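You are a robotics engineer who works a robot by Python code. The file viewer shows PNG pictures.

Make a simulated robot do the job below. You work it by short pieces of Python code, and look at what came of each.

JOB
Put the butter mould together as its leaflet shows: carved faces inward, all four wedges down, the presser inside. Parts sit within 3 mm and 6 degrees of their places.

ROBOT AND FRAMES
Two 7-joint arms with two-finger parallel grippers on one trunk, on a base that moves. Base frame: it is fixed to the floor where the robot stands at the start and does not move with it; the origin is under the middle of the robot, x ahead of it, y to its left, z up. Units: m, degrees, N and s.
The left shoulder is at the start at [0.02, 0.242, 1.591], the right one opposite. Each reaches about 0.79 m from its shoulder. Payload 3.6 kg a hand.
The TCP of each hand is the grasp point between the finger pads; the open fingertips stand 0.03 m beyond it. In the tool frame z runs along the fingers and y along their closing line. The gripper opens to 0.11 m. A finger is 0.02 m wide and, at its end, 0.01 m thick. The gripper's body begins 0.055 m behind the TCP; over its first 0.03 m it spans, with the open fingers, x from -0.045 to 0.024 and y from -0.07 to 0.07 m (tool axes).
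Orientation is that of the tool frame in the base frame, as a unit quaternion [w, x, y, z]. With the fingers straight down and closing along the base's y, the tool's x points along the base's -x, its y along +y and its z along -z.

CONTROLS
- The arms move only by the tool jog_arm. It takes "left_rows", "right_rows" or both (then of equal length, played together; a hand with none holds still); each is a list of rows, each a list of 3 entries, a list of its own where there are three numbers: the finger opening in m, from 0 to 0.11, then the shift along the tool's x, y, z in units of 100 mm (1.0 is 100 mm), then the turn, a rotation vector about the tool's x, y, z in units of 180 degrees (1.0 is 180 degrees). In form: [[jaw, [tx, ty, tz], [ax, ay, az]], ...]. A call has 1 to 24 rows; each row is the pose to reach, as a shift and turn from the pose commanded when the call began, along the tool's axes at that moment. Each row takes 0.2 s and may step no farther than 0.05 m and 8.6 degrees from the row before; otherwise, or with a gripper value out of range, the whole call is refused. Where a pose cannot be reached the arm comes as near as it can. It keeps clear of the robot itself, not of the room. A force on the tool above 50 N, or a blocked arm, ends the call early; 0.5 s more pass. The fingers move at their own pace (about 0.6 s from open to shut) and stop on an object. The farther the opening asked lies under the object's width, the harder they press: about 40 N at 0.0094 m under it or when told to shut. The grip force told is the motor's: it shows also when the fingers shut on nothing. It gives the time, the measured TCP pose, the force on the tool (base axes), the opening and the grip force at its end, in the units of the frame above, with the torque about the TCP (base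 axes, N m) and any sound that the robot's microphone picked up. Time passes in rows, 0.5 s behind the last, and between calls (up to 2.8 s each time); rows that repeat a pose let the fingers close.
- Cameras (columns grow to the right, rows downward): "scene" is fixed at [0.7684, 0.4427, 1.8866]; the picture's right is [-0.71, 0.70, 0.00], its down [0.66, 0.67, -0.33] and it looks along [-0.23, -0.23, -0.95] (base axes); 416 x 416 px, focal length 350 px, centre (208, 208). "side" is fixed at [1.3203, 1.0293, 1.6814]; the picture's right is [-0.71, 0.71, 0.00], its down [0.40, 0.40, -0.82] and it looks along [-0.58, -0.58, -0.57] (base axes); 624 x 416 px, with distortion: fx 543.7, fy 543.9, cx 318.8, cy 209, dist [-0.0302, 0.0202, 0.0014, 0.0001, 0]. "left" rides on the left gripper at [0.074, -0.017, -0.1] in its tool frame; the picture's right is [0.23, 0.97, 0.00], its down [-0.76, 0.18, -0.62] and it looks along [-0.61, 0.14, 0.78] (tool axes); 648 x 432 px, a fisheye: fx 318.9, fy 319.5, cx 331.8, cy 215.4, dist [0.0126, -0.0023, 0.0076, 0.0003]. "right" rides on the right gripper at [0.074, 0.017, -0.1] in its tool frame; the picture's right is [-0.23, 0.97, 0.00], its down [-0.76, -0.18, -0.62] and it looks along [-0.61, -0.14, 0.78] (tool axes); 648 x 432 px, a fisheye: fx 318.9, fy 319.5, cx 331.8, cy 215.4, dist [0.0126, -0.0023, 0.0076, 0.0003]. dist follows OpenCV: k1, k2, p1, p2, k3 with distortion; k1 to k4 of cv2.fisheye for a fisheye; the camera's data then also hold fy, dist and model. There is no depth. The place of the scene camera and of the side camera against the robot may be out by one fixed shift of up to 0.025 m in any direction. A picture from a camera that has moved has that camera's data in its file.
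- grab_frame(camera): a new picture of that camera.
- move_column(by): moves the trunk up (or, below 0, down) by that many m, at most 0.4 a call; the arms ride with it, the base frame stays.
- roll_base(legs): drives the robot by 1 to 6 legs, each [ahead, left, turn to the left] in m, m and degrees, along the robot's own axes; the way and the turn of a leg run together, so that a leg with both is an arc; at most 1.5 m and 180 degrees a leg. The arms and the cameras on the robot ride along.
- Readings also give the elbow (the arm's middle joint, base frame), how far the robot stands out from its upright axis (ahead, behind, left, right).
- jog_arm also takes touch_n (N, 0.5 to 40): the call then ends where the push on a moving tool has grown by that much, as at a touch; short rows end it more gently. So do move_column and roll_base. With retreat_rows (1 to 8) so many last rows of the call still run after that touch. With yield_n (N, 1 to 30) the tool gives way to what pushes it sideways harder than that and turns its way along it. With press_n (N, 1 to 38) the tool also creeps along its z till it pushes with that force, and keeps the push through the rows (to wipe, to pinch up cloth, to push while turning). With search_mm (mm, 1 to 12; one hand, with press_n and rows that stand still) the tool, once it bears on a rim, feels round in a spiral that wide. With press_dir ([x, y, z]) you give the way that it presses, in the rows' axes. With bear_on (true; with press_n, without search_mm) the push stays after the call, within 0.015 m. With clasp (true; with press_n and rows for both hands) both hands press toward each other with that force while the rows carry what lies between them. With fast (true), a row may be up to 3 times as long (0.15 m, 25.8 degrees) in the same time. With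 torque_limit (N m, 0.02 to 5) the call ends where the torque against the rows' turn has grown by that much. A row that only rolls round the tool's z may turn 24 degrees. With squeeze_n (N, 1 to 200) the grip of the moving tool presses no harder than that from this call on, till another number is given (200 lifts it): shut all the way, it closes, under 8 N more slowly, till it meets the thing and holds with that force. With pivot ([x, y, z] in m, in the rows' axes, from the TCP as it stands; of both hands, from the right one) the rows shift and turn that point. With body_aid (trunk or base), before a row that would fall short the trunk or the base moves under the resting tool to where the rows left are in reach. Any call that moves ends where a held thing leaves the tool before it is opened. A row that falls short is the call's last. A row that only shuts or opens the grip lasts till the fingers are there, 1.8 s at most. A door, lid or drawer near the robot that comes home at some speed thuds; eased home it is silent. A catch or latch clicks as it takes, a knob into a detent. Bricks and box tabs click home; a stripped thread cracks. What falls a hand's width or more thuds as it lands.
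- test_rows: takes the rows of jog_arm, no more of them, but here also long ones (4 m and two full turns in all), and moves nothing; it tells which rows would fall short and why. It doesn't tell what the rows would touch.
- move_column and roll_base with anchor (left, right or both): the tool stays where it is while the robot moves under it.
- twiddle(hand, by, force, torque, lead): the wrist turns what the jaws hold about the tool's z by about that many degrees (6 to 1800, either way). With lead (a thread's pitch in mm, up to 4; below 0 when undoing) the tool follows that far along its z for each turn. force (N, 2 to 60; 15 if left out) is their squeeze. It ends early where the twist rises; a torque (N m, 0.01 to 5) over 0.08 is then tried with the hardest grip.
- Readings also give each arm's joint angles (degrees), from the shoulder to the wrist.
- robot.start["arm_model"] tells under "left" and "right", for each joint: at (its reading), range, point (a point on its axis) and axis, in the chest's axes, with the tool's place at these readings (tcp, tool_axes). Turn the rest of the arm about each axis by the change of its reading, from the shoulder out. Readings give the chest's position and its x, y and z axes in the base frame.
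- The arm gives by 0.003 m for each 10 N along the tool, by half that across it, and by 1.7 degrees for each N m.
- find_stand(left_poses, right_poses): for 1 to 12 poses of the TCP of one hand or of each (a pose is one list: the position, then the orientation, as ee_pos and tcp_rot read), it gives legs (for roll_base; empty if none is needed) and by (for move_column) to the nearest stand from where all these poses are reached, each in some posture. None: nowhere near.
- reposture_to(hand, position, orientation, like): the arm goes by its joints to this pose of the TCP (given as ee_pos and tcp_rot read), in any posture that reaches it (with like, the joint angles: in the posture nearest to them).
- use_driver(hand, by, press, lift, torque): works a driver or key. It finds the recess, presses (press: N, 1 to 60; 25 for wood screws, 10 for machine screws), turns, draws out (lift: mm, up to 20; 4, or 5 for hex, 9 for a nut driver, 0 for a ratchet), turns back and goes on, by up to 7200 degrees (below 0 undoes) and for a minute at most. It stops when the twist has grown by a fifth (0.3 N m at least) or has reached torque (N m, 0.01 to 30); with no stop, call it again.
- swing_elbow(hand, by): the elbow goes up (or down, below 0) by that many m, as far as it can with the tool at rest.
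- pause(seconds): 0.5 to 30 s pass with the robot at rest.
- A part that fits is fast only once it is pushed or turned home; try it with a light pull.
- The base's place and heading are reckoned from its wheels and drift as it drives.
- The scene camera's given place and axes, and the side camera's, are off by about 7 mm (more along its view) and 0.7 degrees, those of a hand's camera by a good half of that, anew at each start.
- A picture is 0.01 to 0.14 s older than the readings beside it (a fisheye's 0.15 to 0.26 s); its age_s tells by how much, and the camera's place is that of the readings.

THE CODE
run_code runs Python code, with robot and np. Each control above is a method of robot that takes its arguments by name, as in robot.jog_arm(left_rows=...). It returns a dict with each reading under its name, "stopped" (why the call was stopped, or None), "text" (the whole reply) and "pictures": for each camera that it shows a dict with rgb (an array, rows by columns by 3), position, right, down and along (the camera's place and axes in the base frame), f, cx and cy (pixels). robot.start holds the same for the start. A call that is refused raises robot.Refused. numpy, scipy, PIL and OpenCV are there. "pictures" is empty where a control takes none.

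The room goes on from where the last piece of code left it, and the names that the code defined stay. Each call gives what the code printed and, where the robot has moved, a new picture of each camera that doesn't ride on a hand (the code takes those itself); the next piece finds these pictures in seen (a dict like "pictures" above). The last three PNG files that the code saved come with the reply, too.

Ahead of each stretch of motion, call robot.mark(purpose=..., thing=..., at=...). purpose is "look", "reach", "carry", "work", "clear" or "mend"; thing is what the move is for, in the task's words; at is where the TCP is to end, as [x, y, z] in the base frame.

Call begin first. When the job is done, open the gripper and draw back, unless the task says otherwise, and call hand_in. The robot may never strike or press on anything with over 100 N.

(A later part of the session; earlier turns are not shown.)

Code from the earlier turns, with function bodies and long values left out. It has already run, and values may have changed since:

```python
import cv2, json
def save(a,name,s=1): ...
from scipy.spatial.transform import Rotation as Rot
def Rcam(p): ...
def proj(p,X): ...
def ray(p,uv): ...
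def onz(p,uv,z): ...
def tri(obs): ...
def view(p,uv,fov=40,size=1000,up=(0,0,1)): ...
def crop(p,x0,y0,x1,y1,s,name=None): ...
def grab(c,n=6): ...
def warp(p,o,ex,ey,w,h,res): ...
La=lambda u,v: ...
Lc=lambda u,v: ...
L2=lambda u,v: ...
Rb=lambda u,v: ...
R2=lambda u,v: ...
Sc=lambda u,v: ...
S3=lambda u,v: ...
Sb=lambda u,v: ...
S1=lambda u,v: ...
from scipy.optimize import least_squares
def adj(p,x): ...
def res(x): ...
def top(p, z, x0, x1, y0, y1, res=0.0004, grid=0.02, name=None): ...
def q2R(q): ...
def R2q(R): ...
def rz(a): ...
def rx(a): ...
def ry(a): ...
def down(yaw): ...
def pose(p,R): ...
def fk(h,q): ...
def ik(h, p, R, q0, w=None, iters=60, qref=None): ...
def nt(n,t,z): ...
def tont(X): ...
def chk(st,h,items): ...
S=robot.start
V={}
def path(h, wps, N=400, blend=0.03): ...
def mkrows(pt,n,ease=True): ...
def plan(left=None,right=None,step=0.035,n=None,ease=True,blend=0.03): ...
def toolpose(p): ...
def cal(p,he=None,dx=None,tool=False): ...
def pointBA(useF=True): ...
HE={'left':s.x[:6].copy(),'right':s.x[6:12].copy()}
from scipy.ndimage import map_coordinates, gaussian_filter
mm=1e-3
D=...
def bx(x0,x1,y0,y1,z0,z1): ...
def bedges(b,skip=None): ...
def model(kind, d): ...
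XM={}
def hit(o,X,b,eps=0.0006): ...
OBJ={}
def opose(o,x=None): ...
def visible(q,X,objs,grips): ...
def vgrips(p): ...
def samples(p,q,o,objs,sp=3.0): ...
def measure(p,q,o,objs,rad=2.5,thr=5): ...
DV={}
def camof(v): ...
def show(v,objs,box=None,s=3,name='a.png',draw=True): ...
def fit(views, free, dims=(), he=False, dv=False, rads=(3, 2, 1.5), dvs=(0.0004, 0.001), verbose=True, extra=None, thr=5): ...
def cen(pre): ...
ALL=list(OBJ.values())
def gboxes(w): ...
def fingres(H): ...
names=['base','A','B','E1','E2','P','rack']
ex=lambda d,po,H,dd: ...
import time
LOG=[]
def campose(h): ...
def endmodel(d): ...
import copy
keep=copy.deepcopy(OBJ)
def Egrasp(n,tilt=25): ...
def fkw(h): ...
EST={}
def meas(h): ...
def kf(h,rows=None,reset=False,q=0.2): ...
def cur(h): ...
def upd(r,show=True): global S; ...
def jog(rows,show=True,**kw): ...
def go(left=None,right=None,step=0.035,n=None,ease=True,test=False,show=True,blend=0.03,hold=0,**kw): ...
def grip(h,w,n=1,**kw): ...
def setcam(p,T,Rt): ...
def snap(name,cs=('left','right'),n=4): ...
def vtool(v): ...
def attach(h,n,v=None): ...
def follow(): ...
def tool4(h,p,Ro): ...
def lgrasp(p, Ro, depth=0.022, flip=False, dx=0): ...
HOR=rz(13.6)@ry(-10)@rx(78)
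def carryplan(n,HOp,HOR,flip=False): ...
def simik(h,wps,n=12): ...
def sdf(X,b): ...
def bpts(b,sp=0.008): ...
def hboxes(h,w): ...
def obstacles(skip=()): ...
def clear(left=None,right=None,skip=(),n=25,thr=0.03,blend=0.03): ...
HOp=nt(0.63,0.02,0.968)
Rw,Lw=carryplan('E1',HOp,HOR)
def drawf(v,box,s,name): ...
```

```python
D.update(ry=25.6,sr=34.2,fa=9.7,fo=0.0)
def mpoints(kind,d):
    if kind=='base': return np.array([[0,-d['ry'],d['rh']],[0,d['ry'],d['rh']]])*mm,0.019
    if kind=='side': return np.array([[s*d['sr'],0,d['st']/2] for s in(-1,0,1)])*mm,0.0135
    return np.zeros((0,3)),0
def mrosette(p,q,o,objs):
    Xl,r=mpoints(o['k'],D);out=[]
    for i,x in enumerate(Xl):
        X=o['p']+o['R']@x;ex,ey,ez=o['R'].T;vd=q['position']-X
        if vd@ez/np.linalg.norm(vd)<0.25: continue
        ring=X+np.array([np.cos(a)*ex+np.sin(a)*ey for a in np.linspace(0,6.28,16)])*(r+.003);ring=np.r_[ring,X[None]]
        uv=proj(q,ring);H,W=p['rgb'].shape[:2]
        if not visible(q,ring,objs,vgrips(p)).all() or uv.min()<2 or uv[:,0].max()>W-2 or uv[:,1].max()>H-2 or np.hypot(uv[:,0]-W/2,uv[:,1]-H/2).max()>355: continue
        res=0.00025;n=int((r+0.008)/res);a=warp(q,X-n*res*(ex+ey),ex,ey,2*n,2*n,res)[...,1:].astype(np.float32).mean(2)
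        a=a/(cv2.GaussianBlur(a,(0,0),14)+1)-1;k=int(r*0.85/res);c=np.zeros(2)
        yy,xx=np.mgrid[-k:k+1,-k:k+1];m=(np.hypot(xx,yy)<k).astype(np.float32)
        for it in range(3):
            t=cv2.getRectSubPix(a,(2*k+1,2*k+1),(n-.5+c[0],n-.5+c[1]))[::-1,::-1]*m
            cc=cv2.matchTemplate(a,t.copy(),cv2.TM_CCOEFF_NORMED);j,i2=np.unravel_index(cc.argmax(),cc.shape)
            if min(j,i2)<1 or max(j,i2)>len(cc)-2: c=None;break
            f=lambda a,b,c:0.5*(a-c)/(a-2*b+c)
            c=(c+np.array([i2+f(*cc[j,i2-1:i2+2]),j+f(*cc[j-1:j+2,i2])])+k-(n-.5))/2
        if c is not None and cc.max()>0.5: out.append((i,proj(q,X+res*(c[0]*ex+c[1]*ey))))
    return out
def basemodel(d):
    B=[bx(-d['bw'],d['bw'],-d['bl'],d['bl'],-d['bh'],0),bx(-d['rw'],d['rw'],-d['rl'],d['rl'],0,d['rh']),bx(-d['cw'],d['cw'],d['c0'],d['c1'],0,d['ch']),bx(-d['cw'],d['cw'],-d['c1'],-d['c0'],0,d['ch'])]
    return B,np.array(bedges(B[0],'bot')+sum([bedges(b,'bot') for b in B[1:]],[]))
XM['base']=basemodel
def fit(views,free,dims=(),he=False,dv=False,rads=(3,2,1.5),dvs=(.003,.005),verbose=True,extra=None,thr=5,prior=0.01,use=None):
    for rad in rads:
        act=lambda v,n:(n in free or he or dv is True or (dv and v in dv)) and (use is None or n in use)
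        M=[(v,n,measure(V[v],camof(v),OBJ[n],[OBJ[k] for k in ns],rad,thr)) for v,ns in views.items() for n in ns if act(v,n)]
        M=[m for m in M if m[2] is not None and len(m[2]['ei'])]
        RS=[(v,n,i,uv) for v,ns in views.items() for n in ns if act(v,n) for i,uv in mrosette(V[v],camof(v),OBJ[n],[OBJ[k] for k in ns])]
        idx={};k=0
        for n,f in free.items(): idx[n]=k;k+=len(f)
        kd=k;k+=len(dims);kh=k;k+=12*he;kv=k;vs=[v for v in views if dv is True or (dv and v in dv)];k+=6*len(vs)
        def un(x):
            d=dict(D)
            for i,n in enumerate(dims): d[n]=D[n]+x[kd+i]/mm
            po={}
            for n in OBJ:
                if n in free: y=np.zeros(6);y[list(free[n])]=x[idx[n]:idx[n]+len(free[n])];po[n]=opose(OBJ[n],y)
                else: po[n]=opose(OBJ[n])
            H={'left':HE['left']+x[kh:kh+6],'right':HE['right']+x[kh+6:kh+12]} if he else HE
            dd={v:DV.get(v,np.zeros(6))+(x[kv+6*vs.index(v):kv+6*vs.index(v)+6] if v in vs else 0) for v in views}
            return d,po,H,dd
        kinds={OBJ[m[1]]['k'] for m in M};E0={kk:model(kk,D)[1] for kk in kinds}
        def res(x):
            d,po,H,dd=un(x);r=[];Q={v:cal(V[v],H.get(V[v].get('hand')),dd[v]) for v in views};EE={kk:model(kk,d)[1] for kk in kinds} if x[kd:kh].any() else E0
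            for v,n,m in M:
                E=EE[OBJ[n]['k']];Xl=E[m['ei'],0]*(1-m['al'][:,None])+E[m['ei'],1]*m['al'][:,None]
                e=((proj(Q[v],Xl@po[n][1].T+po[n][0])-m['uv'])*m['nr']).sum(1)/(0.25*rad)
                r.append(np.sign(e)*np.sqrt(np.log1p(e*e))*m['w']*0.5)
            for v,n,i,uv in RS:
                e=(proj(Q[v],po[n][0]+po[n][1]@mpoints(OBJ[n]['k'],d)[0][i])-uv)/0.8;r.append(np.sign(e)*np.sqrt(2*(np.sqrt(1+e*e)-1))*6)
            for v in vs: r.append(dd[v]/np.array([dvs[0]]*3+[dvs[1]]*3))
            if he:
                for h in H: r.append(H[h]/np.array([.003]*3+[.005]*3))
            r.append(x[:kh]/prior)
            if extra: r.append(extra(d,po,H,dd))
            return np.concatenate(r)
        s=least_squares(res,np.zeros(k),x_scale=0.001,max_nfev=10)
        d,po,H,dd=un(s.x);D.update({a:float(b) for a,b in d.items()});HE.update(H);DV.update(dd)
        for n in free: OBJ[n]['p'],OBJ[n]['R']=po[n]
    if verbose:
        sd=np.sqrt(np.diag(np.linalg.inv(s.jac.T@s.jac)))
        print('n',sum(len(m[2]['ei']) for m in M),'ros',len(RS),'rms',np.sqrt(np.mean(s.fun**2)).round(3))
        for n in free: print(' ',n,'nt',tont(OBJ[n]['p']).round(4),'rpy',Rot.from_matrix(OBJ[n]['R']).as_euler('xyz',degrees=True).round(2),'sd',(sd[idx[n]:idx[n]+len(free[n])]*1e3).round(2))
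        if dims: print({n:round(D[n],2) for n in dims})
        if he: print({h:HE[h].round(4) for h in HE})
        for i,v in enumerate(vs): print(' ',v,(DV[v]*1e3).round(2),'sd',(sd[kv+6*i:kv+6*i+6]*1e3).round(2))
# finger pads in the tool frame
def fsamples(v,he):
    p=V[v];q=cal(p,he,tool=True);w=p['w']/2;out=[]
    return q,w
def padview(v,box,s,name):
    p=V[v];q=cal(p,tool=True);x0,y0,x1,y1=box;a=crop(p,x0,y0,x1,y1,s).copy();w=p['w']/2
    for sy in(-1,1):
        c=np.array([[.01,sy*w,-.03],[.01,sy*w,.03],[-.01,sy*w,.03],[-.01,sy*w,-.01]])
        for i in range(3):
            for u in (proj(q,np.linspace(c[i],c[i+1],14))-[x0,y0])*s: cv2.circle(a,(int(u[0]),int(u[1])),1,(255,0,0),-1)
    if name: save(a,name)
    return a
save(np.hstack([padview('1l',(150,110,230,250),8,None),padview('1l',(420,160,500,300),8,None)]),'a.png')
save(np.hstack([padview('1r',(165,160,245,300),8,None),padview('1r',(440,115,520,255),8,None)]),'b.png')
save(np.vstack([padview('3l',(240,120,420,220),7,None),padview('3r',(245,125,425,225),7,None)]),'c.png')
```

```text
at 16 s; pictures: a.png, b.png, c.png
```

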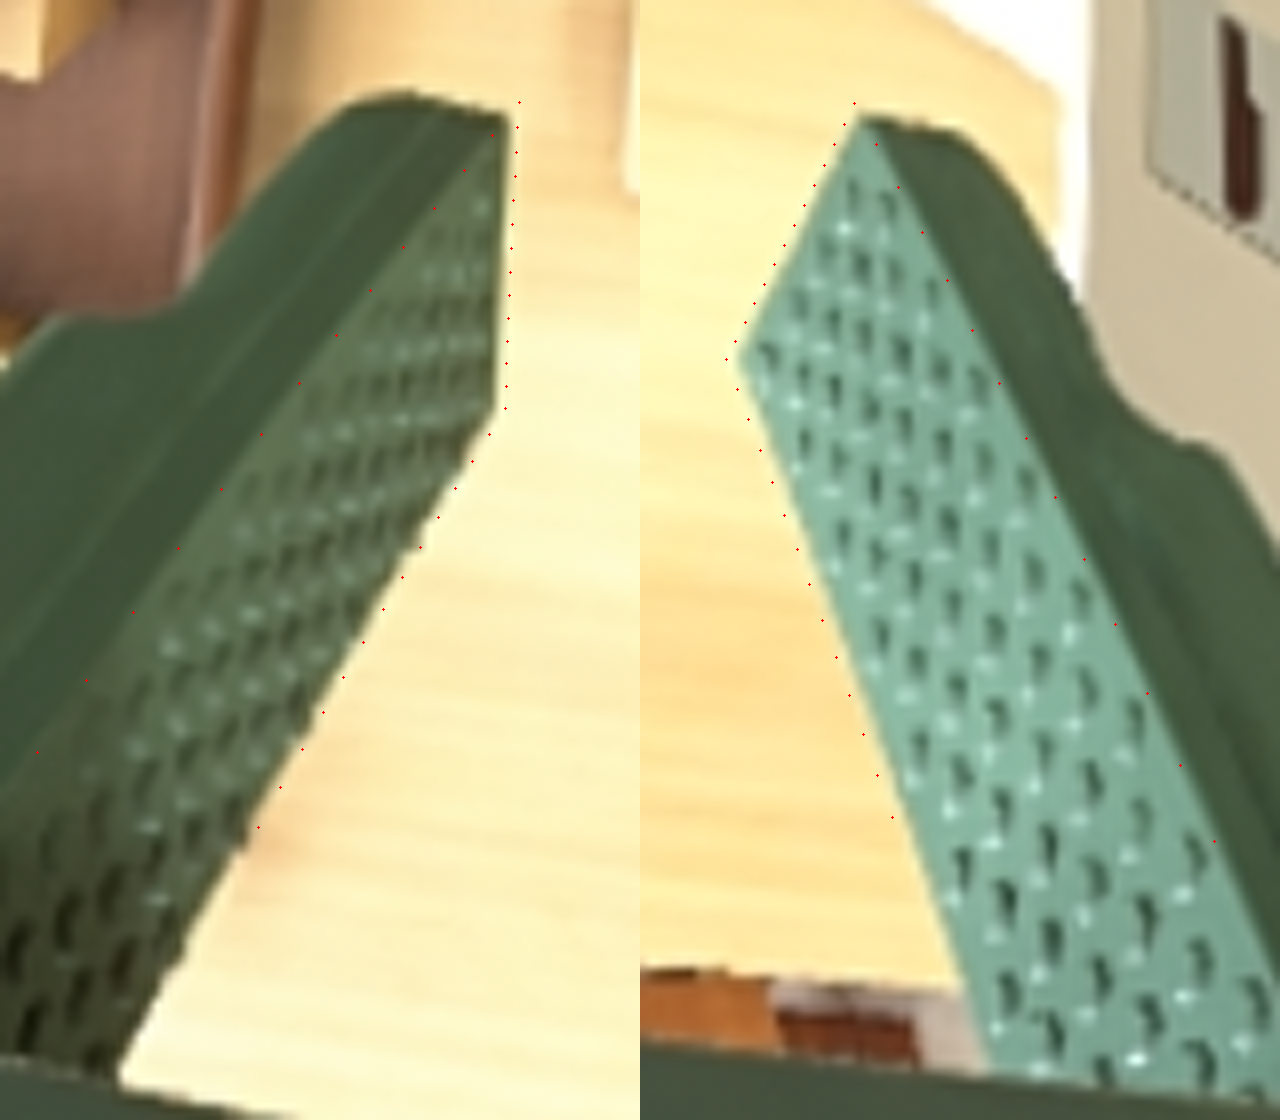

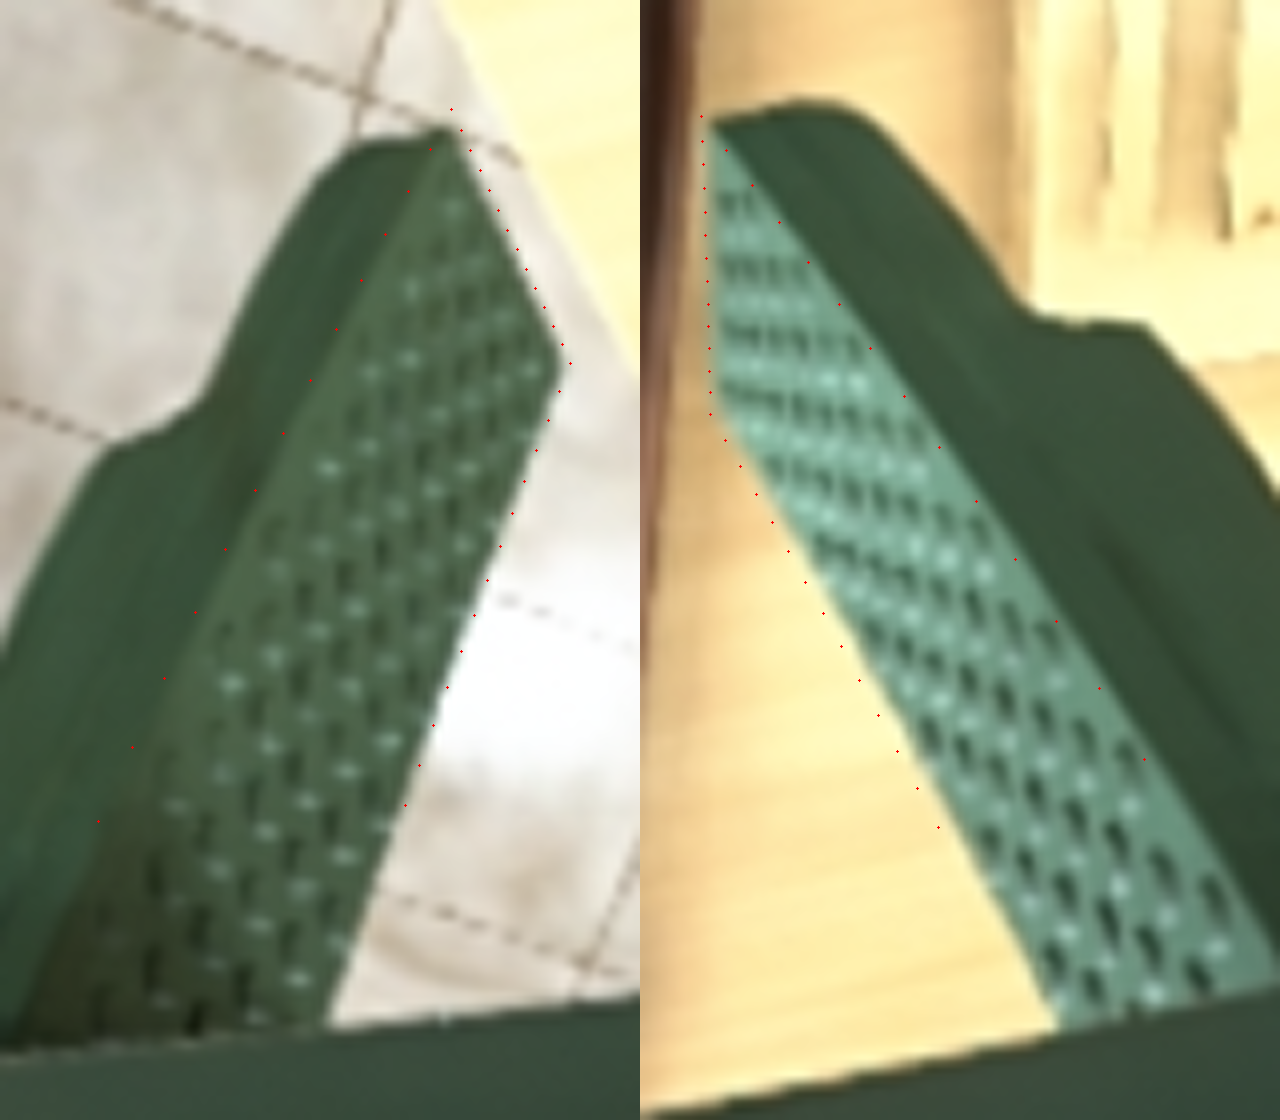

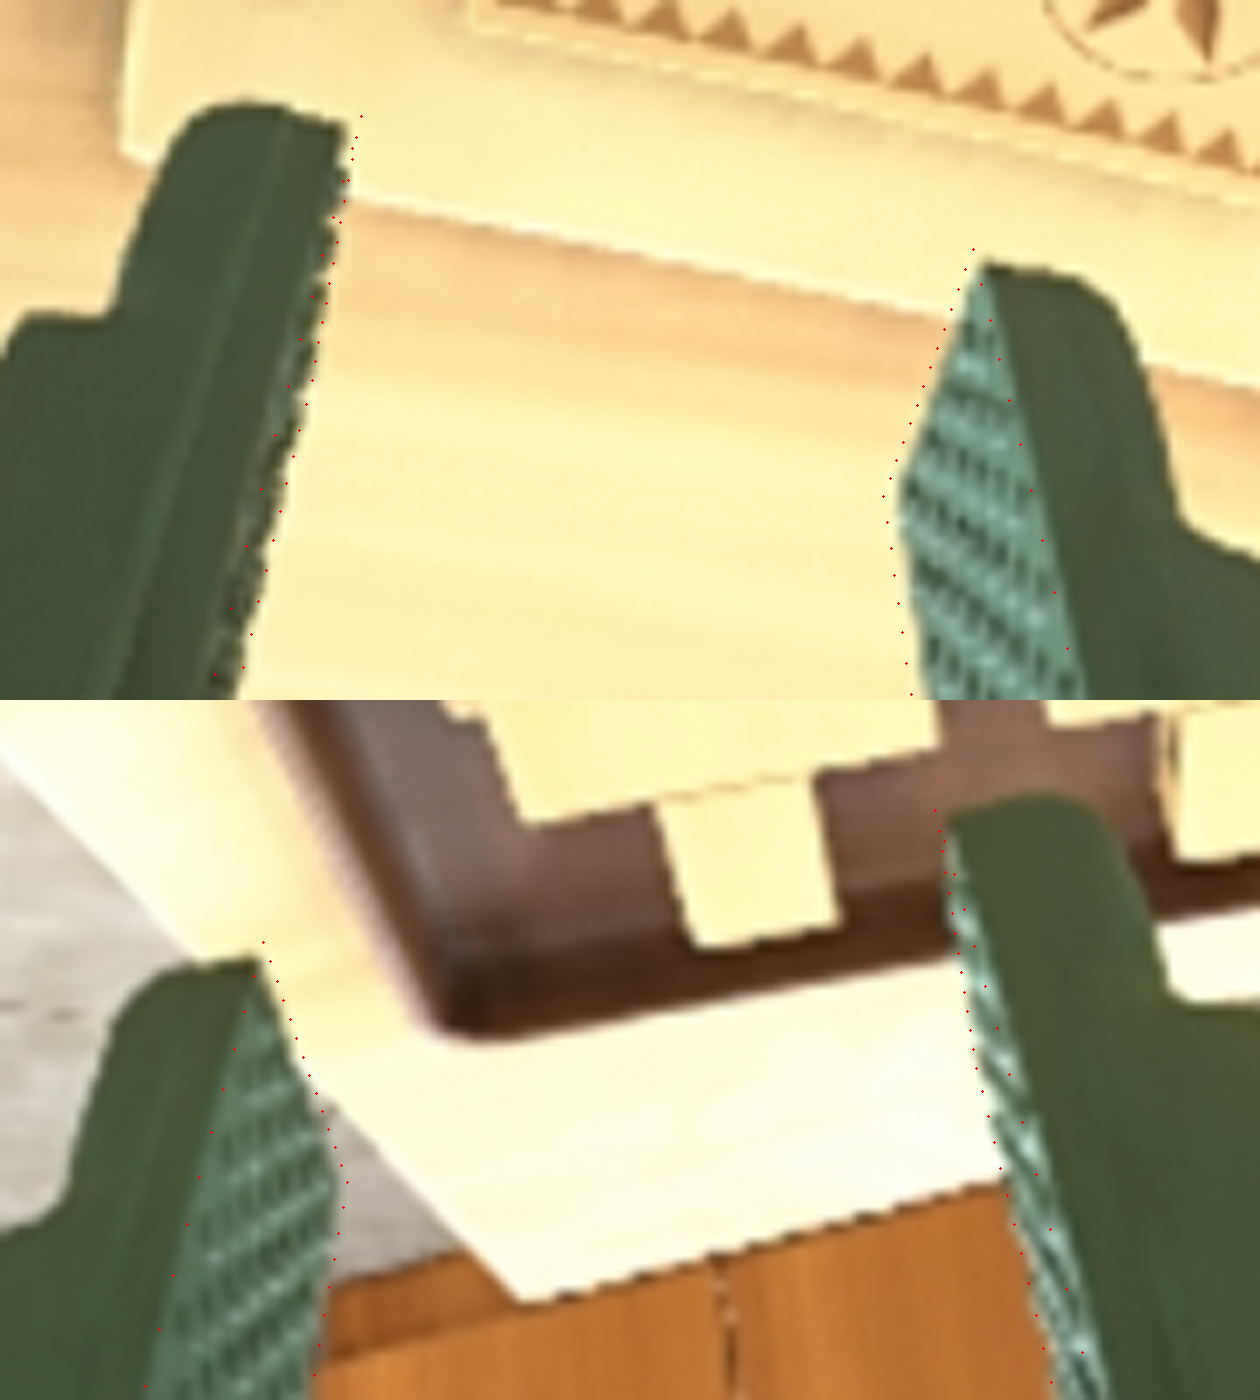

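```python
def padpts(w,sy,fa,fo):
    y=sy*(w/2+fo);L=lambda a,b,n:np.linspace(a,b,n)
    X=np.r_[L([fa,y,-.022],[fa,y,.026],30),L([fa*.8,y,.03],[-fa*.85,y,.03],14),L([-fa,y,.027],[-fa,y,-.012],24)]
    T=np.r_[[[0,0,1.]]*30,[[1.,0,0]]*14,[[0,0,1.]]*24];return X,T
def edgefind(p,uv,nr,rad):
    if 'g' not in p: p['g']=gaussian_filter(p['rgb'].astype(float),(0.5,0.5,0))
    s=np.arange(-rad-.5,rad+.51,0.25);tg=np.c_[nr[:,1],-nr[:,0]];pr=0
    for k in(-2,-1,0,1,2):
        c=uv[:,None]+s[None,:,None]*nr[:,None]+k*tg[:,None]-0.5
        pr=pr+np.stack([map_coordinates(p['g'][...,j],[c[...,1],c[...,0]],order=3,mode='nearest') for j in range(3)],-1)/5
    g=np.linalg.norm(pr[:,4:]-pr[:,:-4],axis=2)/1.73;sc=s[2:-2];k=np.clip(g.argmax(1),1,len(sc)-2);i=np.arange(len(k))
    a,b,c=g[i,k-1],g[i,k],g[i,k+1];return uv+(sc[k]+0.25*np.clip(0.5*(a-c)/(a-2*b+c-1e-9),-1,1))[:,None]*nr,np.minimum(b/15,1)
PV=[('1l',-1),('1l',1),('2l',-1),('2l',1),('3l',1),('8l',1),('1r',-1),('1r',1),('2r',-1),('2r',1),('3r',-1),('4r',-1),('5r',-1)]
x=np.r_[HE['left'],HE['right'],0.0097,0.0005]
for rad in(2.5,2,1.5):
    M=[]
    for v,sy in PV:
        q=cal(V[v],x[:6] if v[-1]=='l' else x[6:12],tool=True);X,T=padpts(V[v]['w'],sy,*x[12:]);uv=proj(q,X);tg=proj(q,X+1e-4*T)-uv;tg/=np.linalg.norm(tg,axis=1)[:,None];nr=np.c_[-tg[:,1],tg[:,0]]
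        M.append((v,sy,nr)+edgefind(V[v],uv,nr,rad))
    def rs(x):
        r=[x[:12]/np.array(([.003]*3+[.005]*3)*2)]
        for v,sy,nr,uv,w in M:
            q=cal(V[v],x[:6] if v[-1]=='l' else x[6:12],tool=True);e=((proj(q,padpts(V[v]['w'],sy,*x[12:])[0])-uv)*nr).sum(1)/0.4
            r.append(np.sign(e)*np.sqrt(np.log1p(e*e))*w*0.5)
        return np.concatenate(r)
    s=least_squares(rs,x,x_scale=0.001);x=s.x
print(x.round(4),np.sqrt(np.mean(s.fun**2)),(np.sqrt(np.diag(np.linalg.inv(s.jac.T@s.jac)))*1e3).round(2));print(HE)
HEF=x.copy();HE={'left':x[:6].copy(),'right':x[6:12].copy()}
```

```text
[-0.002   0.0005  0.0029  0.0042 -0.006  -0.0025 -0.0002 -0.0022 -0.0007
 -0.0013  0.0024 -0.0075  0.0097  0.0008] 0.25761039740922514 [0.28 0.26 0.36 1.33 2.44 1.6  0.34 0.28 0.36 1.36 2.71 1.81 0.04 0.1 ]
{'left': array([-0.00238443,  0.00051517,  0.00327596,  0.00501793, -0.00611055,
       -0.0052932 ]), 'right': array([-0.0007615 , -0.0019382 ,  0.00058406,  0.0024179 ,  0.00268188,
       -0.01070146])}
at 16 s; pictures: none, as the robot has not moved
```

```python
def pnp(v,pts,prior=(.004,.006)):
    X=np.array([a for a,b in pts]);U=np.array([b for a,b in pts])
    s=least_squares(lambda d:np.r_[(proj(cal(V[v],None,d),X)-U).ravel()/0.7,d/np.array([prior[0]]*3+[prior[1]]*3)],np.zeros(6),x_scale=.001);DV[v]=s.x;print(v,(s.x*1e3).round(1),np.abs(s.fun[:-6]).max().round(1))
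def L(n,x,y,z): o=OBJ[n];return o['p']+o['R']@np.array([x,y,z])*mm
def pnpo(v,n,pts,dof=(0,1,2,3,4,5),prior=(.01,.03)):
    X=np.array([a for a,b in pts])*mm;U=np.array([b for a,b in pts]);q=camof(v)
    def f(x):
        y=np.zeros(6);y[list(dof)]=x;p,R=opose(OBJ[n],y);return np.r_[(proj(q,X@R.T+p)-U).ravel()/0.7,y/np.array([prior[0]]*3+[prior[1]]*3)]
    s=least_squares(f,np.zeros(len(dof)),x_scale=.001);y=np.zeros(6);y[list(dof)]=s.x;OBJ[n]['p'],OBJ[n]['R']=opose(OBJ[n],y);print(n,(y*1e3).round(1),np.abs(s.fun[:-6]).max().round(1))
c=lambda u,v:(70+u/6,v/6)
pnp('8r',[(L('base',-60,-95,0),c(247,581)),(L('base',60,-95,0),c(672,1118)),(L('base',60,95,0),c(1002,335)),(L('base',0,-25.6,5),c(702,506)),(L('base',0,25.6,5),c(822,294)),(L('base',-31.5,-54.5,5),c(535,492))])
heldE=copy.deepcopy(OBJ['E1']);OBJ['E1']=copy.deepcopy(keep['E1'])
views={v:names for v in['1r','2l','2r','3l','3r','4r','5r']}
nE=[n for n in names if n!='E1'];views['8l']=nE;views['8r']=['base'];views['1l']=names
fit(views,{},dv=True,rads=(4,2.5))
ex=lambda d,po,H,dd:np.r_[(po['A'][0][2]-po['B'][0][2])/1e-4,(po['E1'][0][2]-po['E2'][0][2])/1e-4,(d['st']-12)/.2]
t0=time.time()
dims=[k for k in D if k not in('fa','fo','bh')]
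fit(views,{n:(0,1,2,5) for n in names[:-1]},dims=dims,dv=True,rads=(1.8,1.2),extra=ex,dvs=(.002,.003),prior=0.003)
print(time.time()-t0)
trayE1=copy.deepcopy(OBJ['E1']);OBJ['E1'].update(heldE);ALL=list(OBJ.values())
show('8r',[OBJ['base']],(70,0,260,200),5,'a.png');show('3l',[OBJ['base']],(245,0,515,195),5,'b.png')
```

```text
8r [-1.7 -9.7  0.  -0.6 -3.   2.9] 2.2
n 6505 ros 34 rms 0.304
  1r [ 1.79  1.37 -1.6  -6.16 -0.75  4.67] sd [0.58 0.51 0.53 1.46 2.05 0.61]
  2l [-0.71  0.65  0.13 -6.75 -0.86  3.42] sd [0.3  0.29 0.33 1.29 1.64 0.9 ]
  2r [-0.24  0.55 -1.86 -7.67 -4.85  4.18] sd [0.23 0.16 0.32 0.81 1.95 0.53]
  3l [-0.45 -0.25 -0.51 -0.57 -2.94  3.36] sd [0.18 0.2  0.17 0.93 1.05 0.4 ]
  3r [ 0.82 -0.69 -0.85 -3.95  0.82  1.41] sd [0.39 0.41 0.48 2.26 2.56 1.43]
  4r [-0.77  1.07  0.63 -3.92  4.46  2.07] sd [0.2  0.16 0.24 1.43 1.64 0.9 ]
  5r [-0.56  1.21  1.05 -2.33  6.45  3.33] sd [0.09 0.05 0.09 0.89 1.   0.71]
  8l [-1.14  2.45 -1.18  0.82 -3.38  8.95] sd [0.52 0.49 0.23 1.79 2.35 0.77]
  8r [-1.14 -6.29 -2.03 -3.59 -9.11  0.15] sd [0.82 0.62 1.01 3.28 3.42 3.02]
  1l [ 1.05  0.86 -1.36  1.12 -0.38  5.95] sd [0.54 0.57 0.5  1.54 1.52 0.64]
n 6173 ros 34 rms 0.324
  base nt [0.6217 0.1533 0.8137] rpy [ 0.    0.   13.48] sd [0.61 0.81 0.8  0.95]
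  A nt [ 0.5772 -0.2182  0.8178] rpy [0.   0.   7.44] sd [0.61 0.67 0.75 0.99]
  B nt [ 0.5832 -0.1402  0.8179] rpy [0.   0.   7.52] sd [0.59 0.59 0.75 1.01]
  E1 nt [ 0.7749 -0.2384  0.8202] rpy [0.   0.   7.41] sd [0.9  0.66 0.75 1.09]
  E2 nt [ 0.7827 -0.1625  0.8202] rpy [0.   0.   7.43] sd [0.87 0.6  0.75 1.17]
  P nt [ 0.7913 -0.0807  0.8053] rpy [0.   0.   7.48] sd [0.86 0.6  0.79 1.5 ]
{'bw': 60.21, 'bl': 95.13, 'rw': 31.32, 'rl': 54.4, 'rh': 6.47, 'c0': 72.3, 'c1': 82.42, 'cw': 27.37, 'ch': 5.57, 'sl': 92.26, 'sh': 30.04, 'st': 11.6, 'mc': 63.29, 'mw': 8.8, 'mh': 11.75, 'ew': 31.88, 'eh': 30.01, 'et': 15.34, 'tl': 68.33, 'th': 11.16, 'tt': 15.64, 'pw': 31.14, 'pl': 54.19, 'pt': 14.26, 'ry': 25.67, 'sr': 34.17}
  1r [ 1.51 -0.4  -1.14 -0.24  0.36  2.55] sd [0.74 0.73 0.87 1.22 1.48 0.87]
  2l [-0.47  1.3   1.53 -3.43 -1.85 -0.1 ] sd [0.68 0.79 0.63 1.   1.03 0.93]
  2r [-0.36 -0.15 -1.33 -2.32 -0.99  1.84] sd [0.66 0.65 0.65 1.03 1.61 0.9 ]
  3l [-0.02  0.52  0.58  0.19 -2.69 -1.22] sd [0.6  0.7  0.6  0.85 0.94 0.86]
  3r [ 0.09 -1.34 -0.55 -2.17  0.21 -2.61] sd [0.64 0.7  0.65 1.44 1.71 1.12]
  4r [-1.65  0.45  0.65 -1.88  1.68 -1.04] sd [0.61 0.67 0.6  0.97 1.16 0.96]
  5r [-1.21  0.69  1.12 -0.89  3.06  0.23] sd [0.63 0.66 0.64 0.68 0.84 0.91]
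  8l [-0.95  3.35  0.17  0.28 -2.19  3.5 ] sd [0.65 0.68 0.65 1.2  1.48 0.91]
  8r [ 1.44 -5.61 -1.45  0.31  1.19  2.13] sd [0.71 0.68 0.8  1.94 1.95 1.88]
  1l [1.62 1.44 0.48 3.05 0.53 2.21] sd [0.74 0.85 0.88 1.21 1.11 0.88]
71.33722472190857
at 16 s; pictures: a.png, b.png
```

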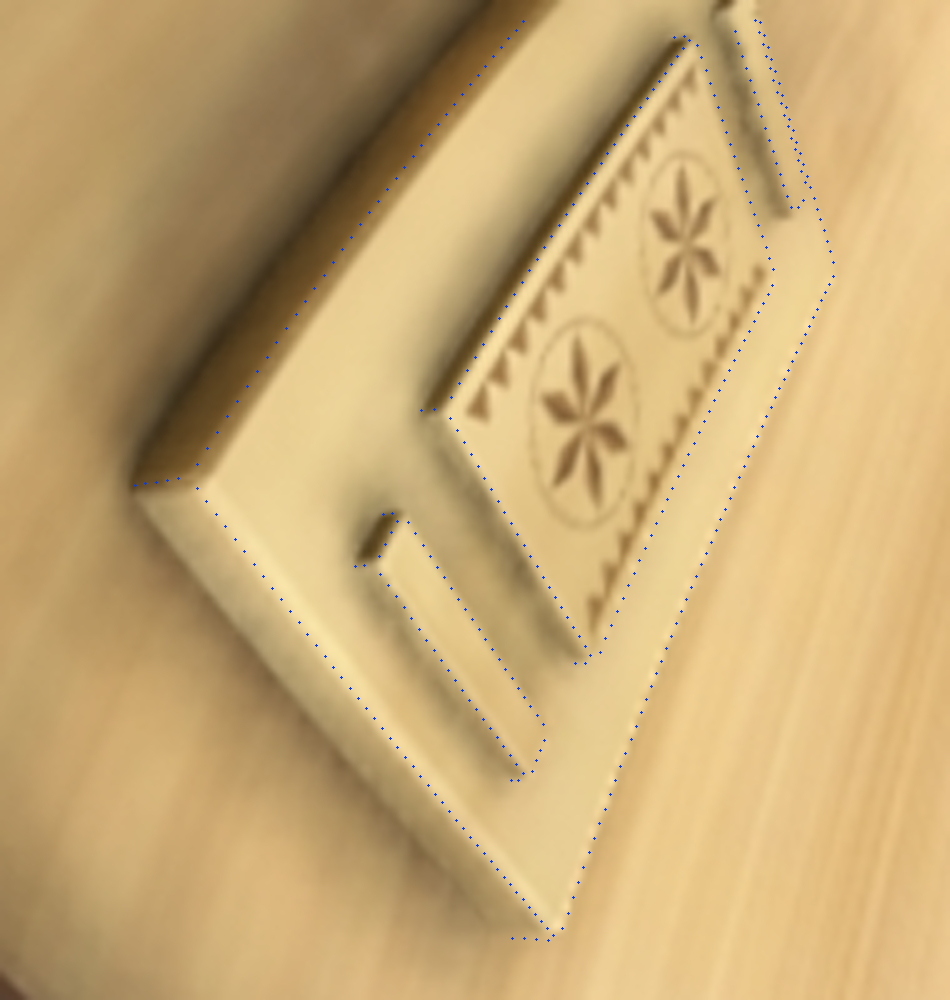

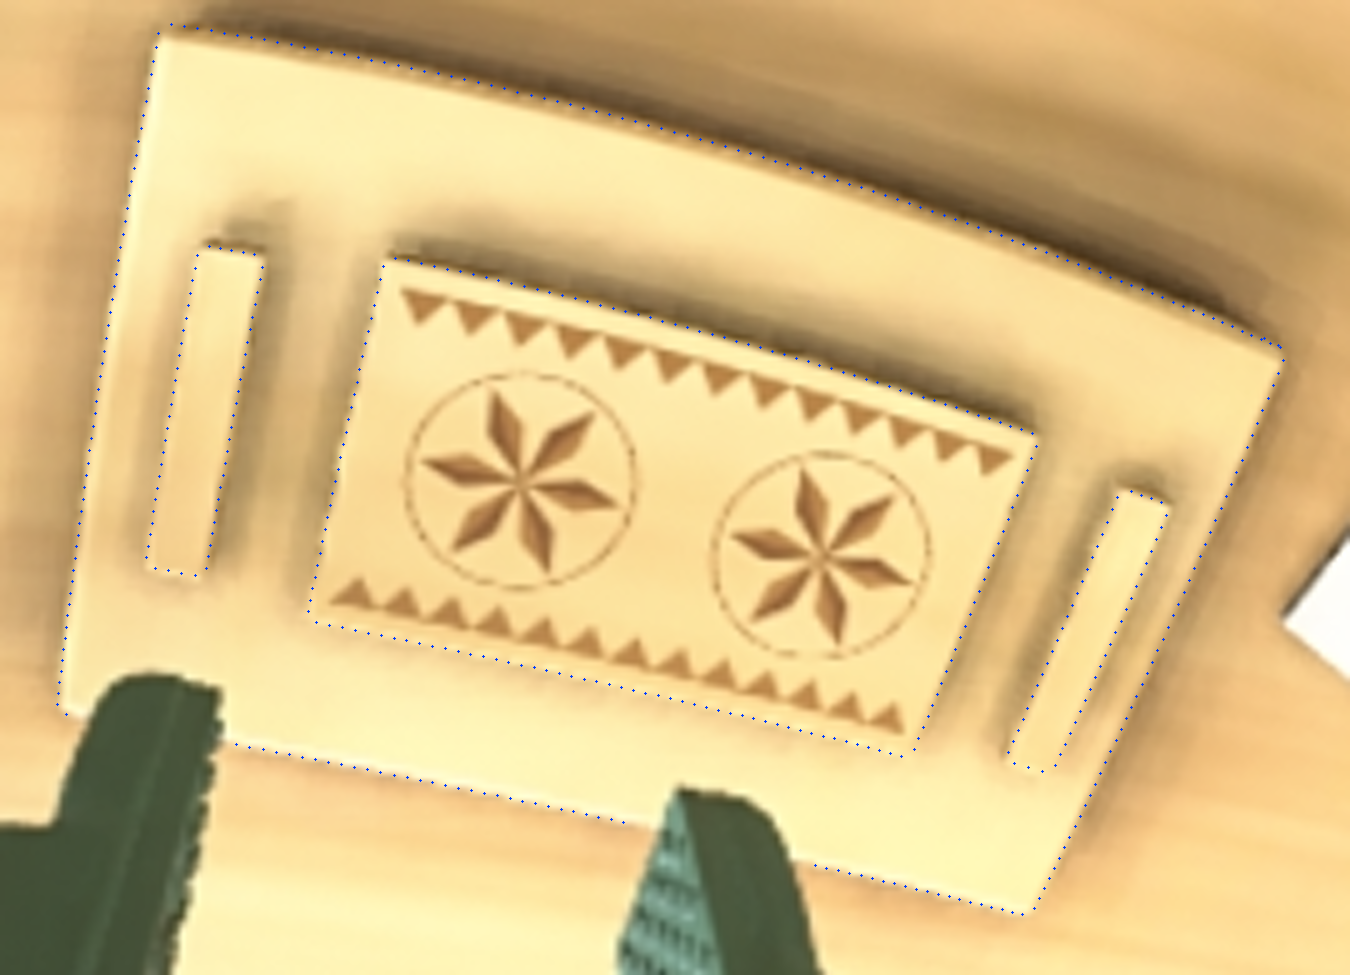

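```python
BIAS={'left':np.zeros(6),'right':np.zeros(6)}
def cur(h): b=BIAS[h];return EST[h][0]+b[:3],cv2.Rodrigues(b[3:].copy())[0]@EST[h][1]
def adopt(v):
    h=V[v]['hand'];T,R=vtool(v);BIAS[h]=np.r_[T-EST[h][0],Rot.from_matrix(R@EST[h][1].T).as_rotvec()];print('bias',h,(BIAS[h]*1e3).round(1))
    o=v[:-1]+('r' if h=='left' else 'l')
    if o in V: V[o]['others']=[cur(h)+(V[v]['w'],)]
def basemodel(d):
    B=[bx(-d['bw'],d['bw'],-d['bl'],d['bl'],-d['bh'],0),bx(-d['rw'],d['rw'],-d['rl'],d['rl'],0,d['rh']),bx(-d['cw'],d['cw'],d['c0'],d['c1'],0,d['ch']),bx(-d['cw'],d['cw'],-d['c1'],-d['c0'],0,d['ch'])]
    return B,np.array([e for e in bedges(B[0],'bot') if not(e[0][0]<0 and e[1][0]<0)]+sum([bedges(b,'bot') for b in B[1:]],[]))
XM['base']=basemodel
D.update(bw=59.8,et=15.8,tt=15.6,st=12)
fit({v:['base'] for v in['1l','2l','3l','8l','8r','1r','2r']},{'base':(0,1,2,5)},dims=['bw','bl','rw','rl','rh','ch','c0','c1','cw','ry'],rads=(1.5,1.2),prior=.002)
adopt('8l');adopt('8r')
# in-hand pose anew with the new mount
def inhand(v,n,dof=(0,1,2,3,4,5),**k):
    fit({v:[n]},{n:dof},**k);attach(V[v]['hand'],n,v)
follow();inhand('8r','E1',rads=(2.5,1.5),prior=0.004)
print('by right cam',tont(OBJ['E1']['p']),Rot.from_matrix(OBJ['E1']['R']).as_euler('xyz',degrees=True))
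c=lambda u,v:(190+u/4,v/4)
pnpo('8l','E1',[((-32,30,8),c(502,330)),((-32,30,-8),c(630,355)),((32,30,8),c(415,762)),((32,30,-8),c(513,778)),((68.3,11,7.8),c(385,865)),((68.3,11,-7.8),c(473,882)),((-68.3,11,7.8),c(575,18)),((-68.3,11,-7.8),c(700,47))],prior=(.003,.01))
fit({'8l':['E1']},{'E1':(0,1,2,3,4,5)},rads=(2,1.3),prior=.005)
show('8l',[OBJ['E1']],(250,0,420,240),5,'a.png')
```

```text
n 1514 ros 14 rms 0.314
  base nt [0.6217 0.1533 0.8131] rpy [ 0.    0.   13.48] sd [0.05 0.04 0.11 0.63]
{'bw': 60.53, 'bl': 95.37, 'rw': 31.32, 'rl': 54.4, 'rh': 7.05, 'ch': 6.13, 'c0': 72.31, 'c1': 82.42, 'cw': 27.38, 'ry': 25.67}
bias left [-0.9  3.4  0.2  0.3 -2.2  3.5]
bias right [ 1.4 -5.6 -1.4  0.3  1.2  2.1]
n 68 ros 0 rms 0.276
  E1 nt [0.6287 0.0146 0.9688] rpy [77.87 -9.75 13.38] sd [0.85 0.73 0.3  3.88 3.87 3.69]
in hand [-46.14   0.05  42.47] [179.76 -25.08 179.67]
by right cam [0.62866023 0.01457851 0.96884334] [77.86704607 -9.75298098 13.38114491]
E1 [ 1.3  1.8 -0.9 -9.3  6.4  0.5] 2.9
n 231 ros 0 rms 0.468
  E1 nt [0.6304 0.016  0.9681] rpy [77.23 -9.72 13.08] sd [0.2  0.06 0.33 1.93 2.76 1.23]
at 16 s; pictures: a.png
```

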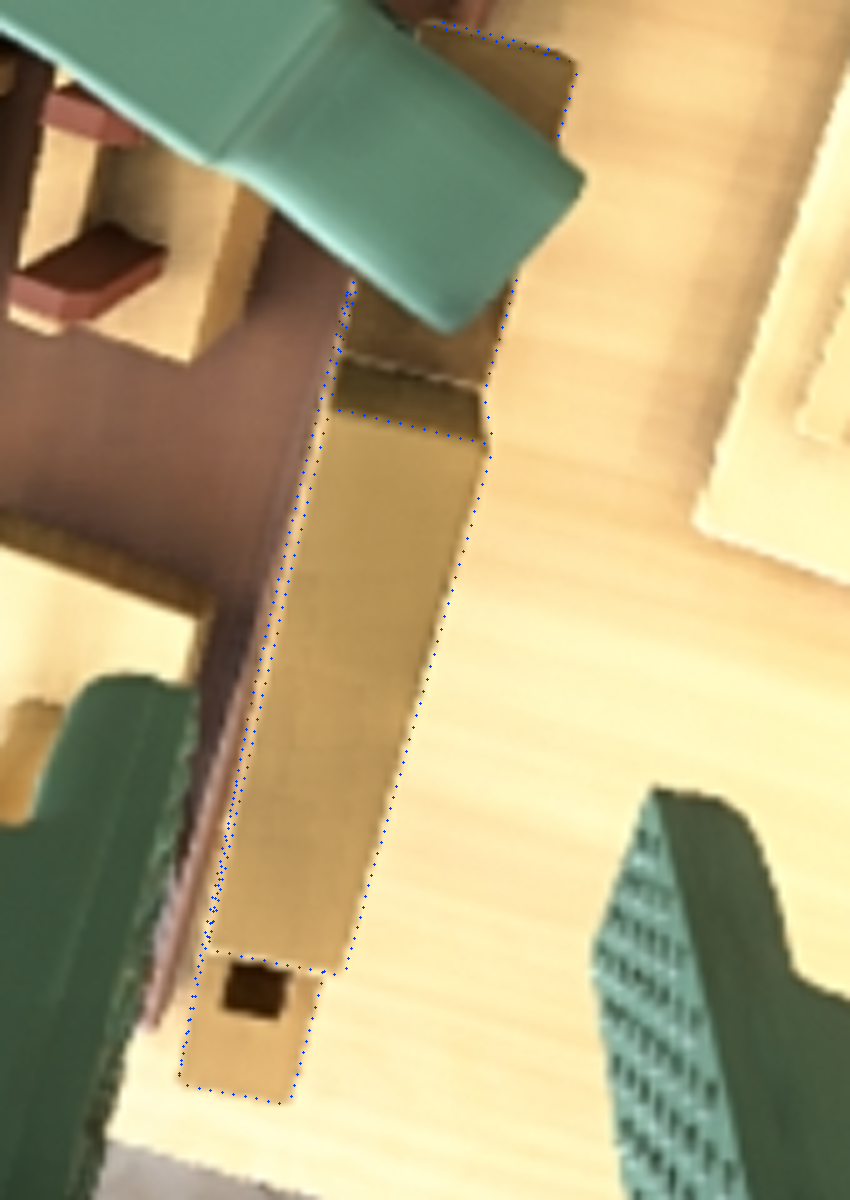

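```python
def onplane(v,n,uv,axis,val):
    q=camof(v);o=OBJ[n];O=o['R'].T@(q['position']-o['p']);d=o['R'].T@ray(q,uv);return ((O+d*(val*mm-O[axis])/d[axis])/mm).round(2)
for u in[(222,1008),(280,1020),(231,963),(289,970)]: print(onplane('8l','E1',(250+u[0]/5,u[1]/5),1,11))
attach('right','E1')
lp,lR=lgrasp(OBJ['E1']['p'],OBJ['E1']['R'])
Lw=[(lp-0.026*lR[:,2],lR,0.036),(lp,lR,0.03)]
clear(Lw,thr=0.02)
robot.mark(purpose='reach',thing='end board',at=lp.tolist())
go(Lw,step=0.016,blend=0.008)
snap('9')
show('9l',[OBJ['E1']],(230,0,430,280),4,'a.png');show('9r',[OBJ['E1']],(250,70,600,290),4,'b.png')
```

```text
[54.2  11.    4.07]
[54.34 11.   -3.75]
[46.79 11.    4.18]
[46.12 11.   -3.31]
in hand [-46.89  -0.62  44.57] [179.03 -24.79 179.78]
clearances: [('l.tips', 'r.held', (7.1), 1.0), ('l.fing', 'r.held', (7.1), 1.0)]
t 17.2 stopped: None ["left joints allow a turn about the tool's z of: [250.0, -20.0]"] chest z 1.3618
  l nt [0.624  0.0204 1.0069] F [0.5, 0.4, -0.2] T [0.03, 0.02, 0.01] w 0.0303 g 0.0 q [26, -6, -17, 91, 57, -128, 65] el [0.33  0.146 1.09 ]
  r nt [5.678e-01 9.000e-04 9.631e-01] F [0.0, -0.5, -1.0] T [-0.02, -0.01, -0.06] w 0.0213 g 39.6 q [6, 1, -26, 80, 102, -43, -6] el [ 0.225 -0.292  1.053]
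  ! left off the aim by [ 0.3 -0.2  2.3] [-0.06 -0.67  0.35]
at 17 s; pictures: scene, side, a.png, b.png
```

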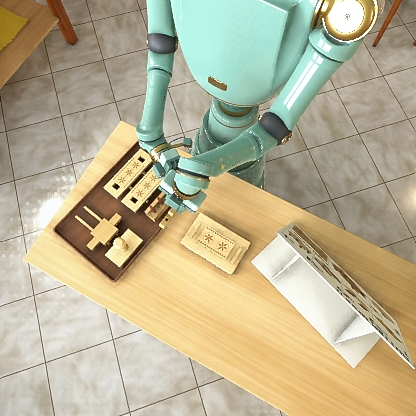

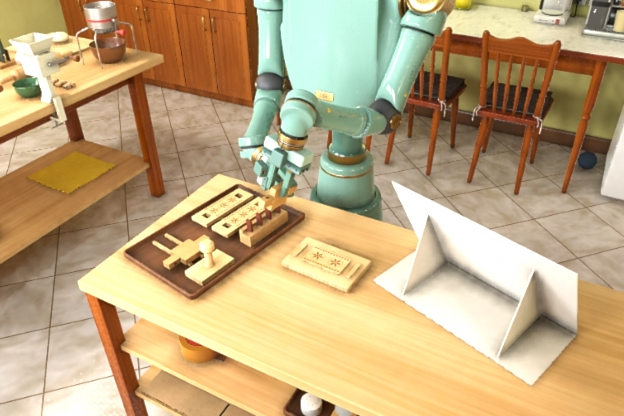

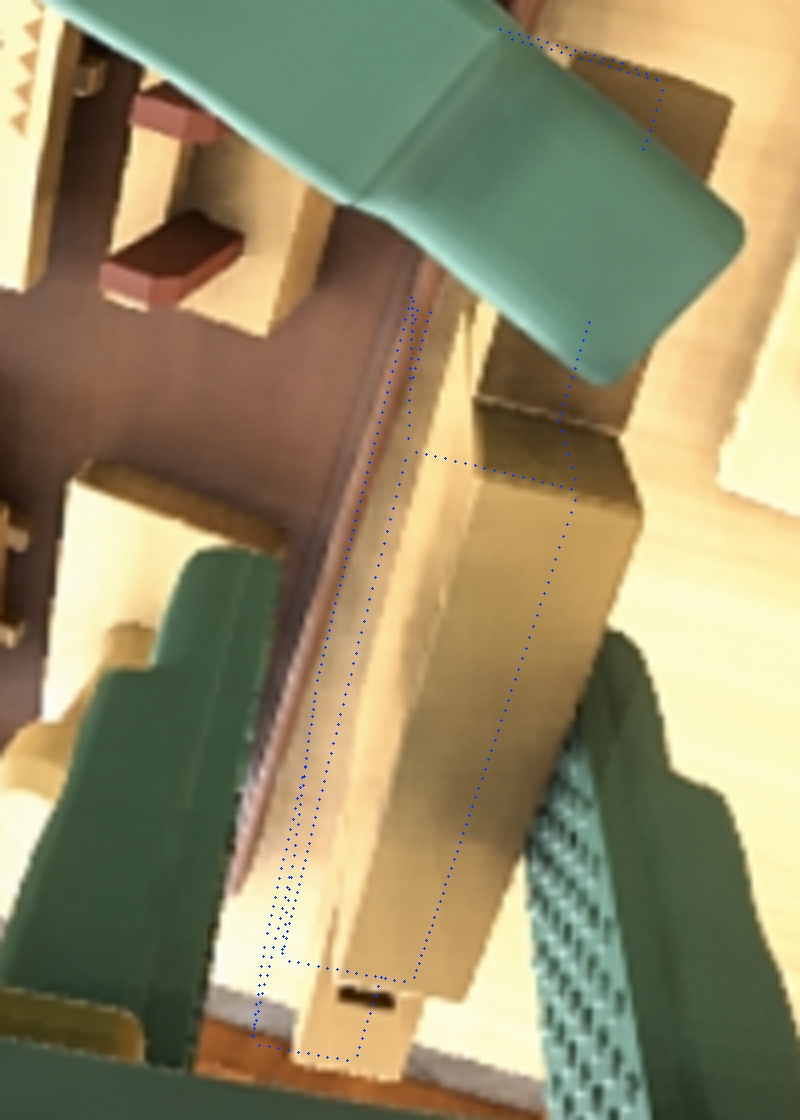

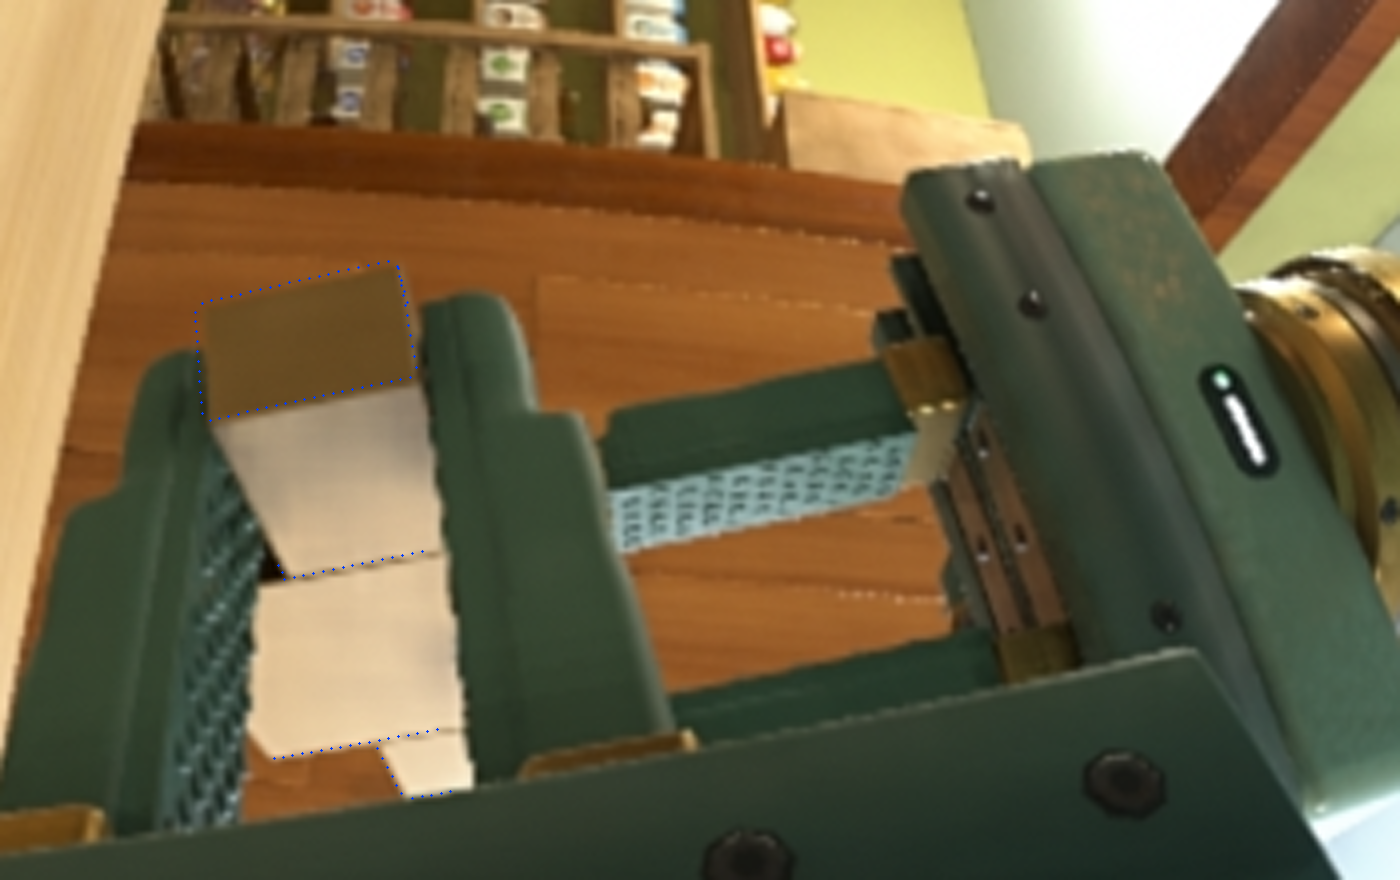

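```python
print([np.abs(V['9r']['rgb'][0:200,60:240].astype(int)-V['8r']['rgb'][0:200,60:240]).mean()])
OBJ['rack']['p'][2]=0.803
show('9l',ALL,s=2,name='l.png');show('9r',ALL,s=2,name='r.png')
print(S['text'])
print([(h[0],(d*1e3).round(1).tolist()) for h,d in LOG[4:]])
```

```text
[np.float64(9.018768518518518)]
time_s: 17.2
left_ee_pos: [0.6026, 0.1634, 1.0069]
left_tcp_rot: [0.101, -0.104, 0.984, -0.102]
left_contact_force: [0.5, 0.4, -0.2]
left_ft_torque: [0.03, 0.02, 0.01]
left_width: 0.0303
left_grip_force: 0.0
left_joint angles: [26.2, -5.6, -16.8, 91.2, 57.0, -127.7, 65.4]
left_elbow: [0.2877, 0.2176, 1.0895]
right_ee_pos: [0.5524, 0.1315, 0.9631]
right_tcp_rot: [0.157, 0.001, 0.746, 0.647]
right_contact_force: [0.0, -0.5, -1.0]
right_ft_torque: [-0.02, -0.01, -0.06]
right_width: 0.0213
right_grip_force: 39.6
right_joint angles: [5.6, 0.7, -25.9, 80.0, 102.0, -42.6, -6.0]
right_elbow: [0.2858, -0.2321, 1.053]
left joints allow a turn about the tool's z of: [250.0, -20.0]
trunk travel left (down, up): [-0.475, 0.288]
robot x, y, heading: [0.1563, -0.0187, 13.5]
stands out: [0.511, 0.318, 0.3, 0.303]
chest position: [0.1711, -0.018, 1.3618]
chest axes: [[0.9704, 0.2386, -0.0369], [-0.2388, 0.9711, 0.0], [0.0358, 0.0089, 0.9993]]
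[('l', [-0.1, -0.2, 0.0]), ('r', [0.2, -0.4, -0.5]), ('l', [-0.3, 1.3, 1.4]), ('r', [-0.3, -0.5, -0.3])]
at 17 s; pictures: l.png, r.png
```

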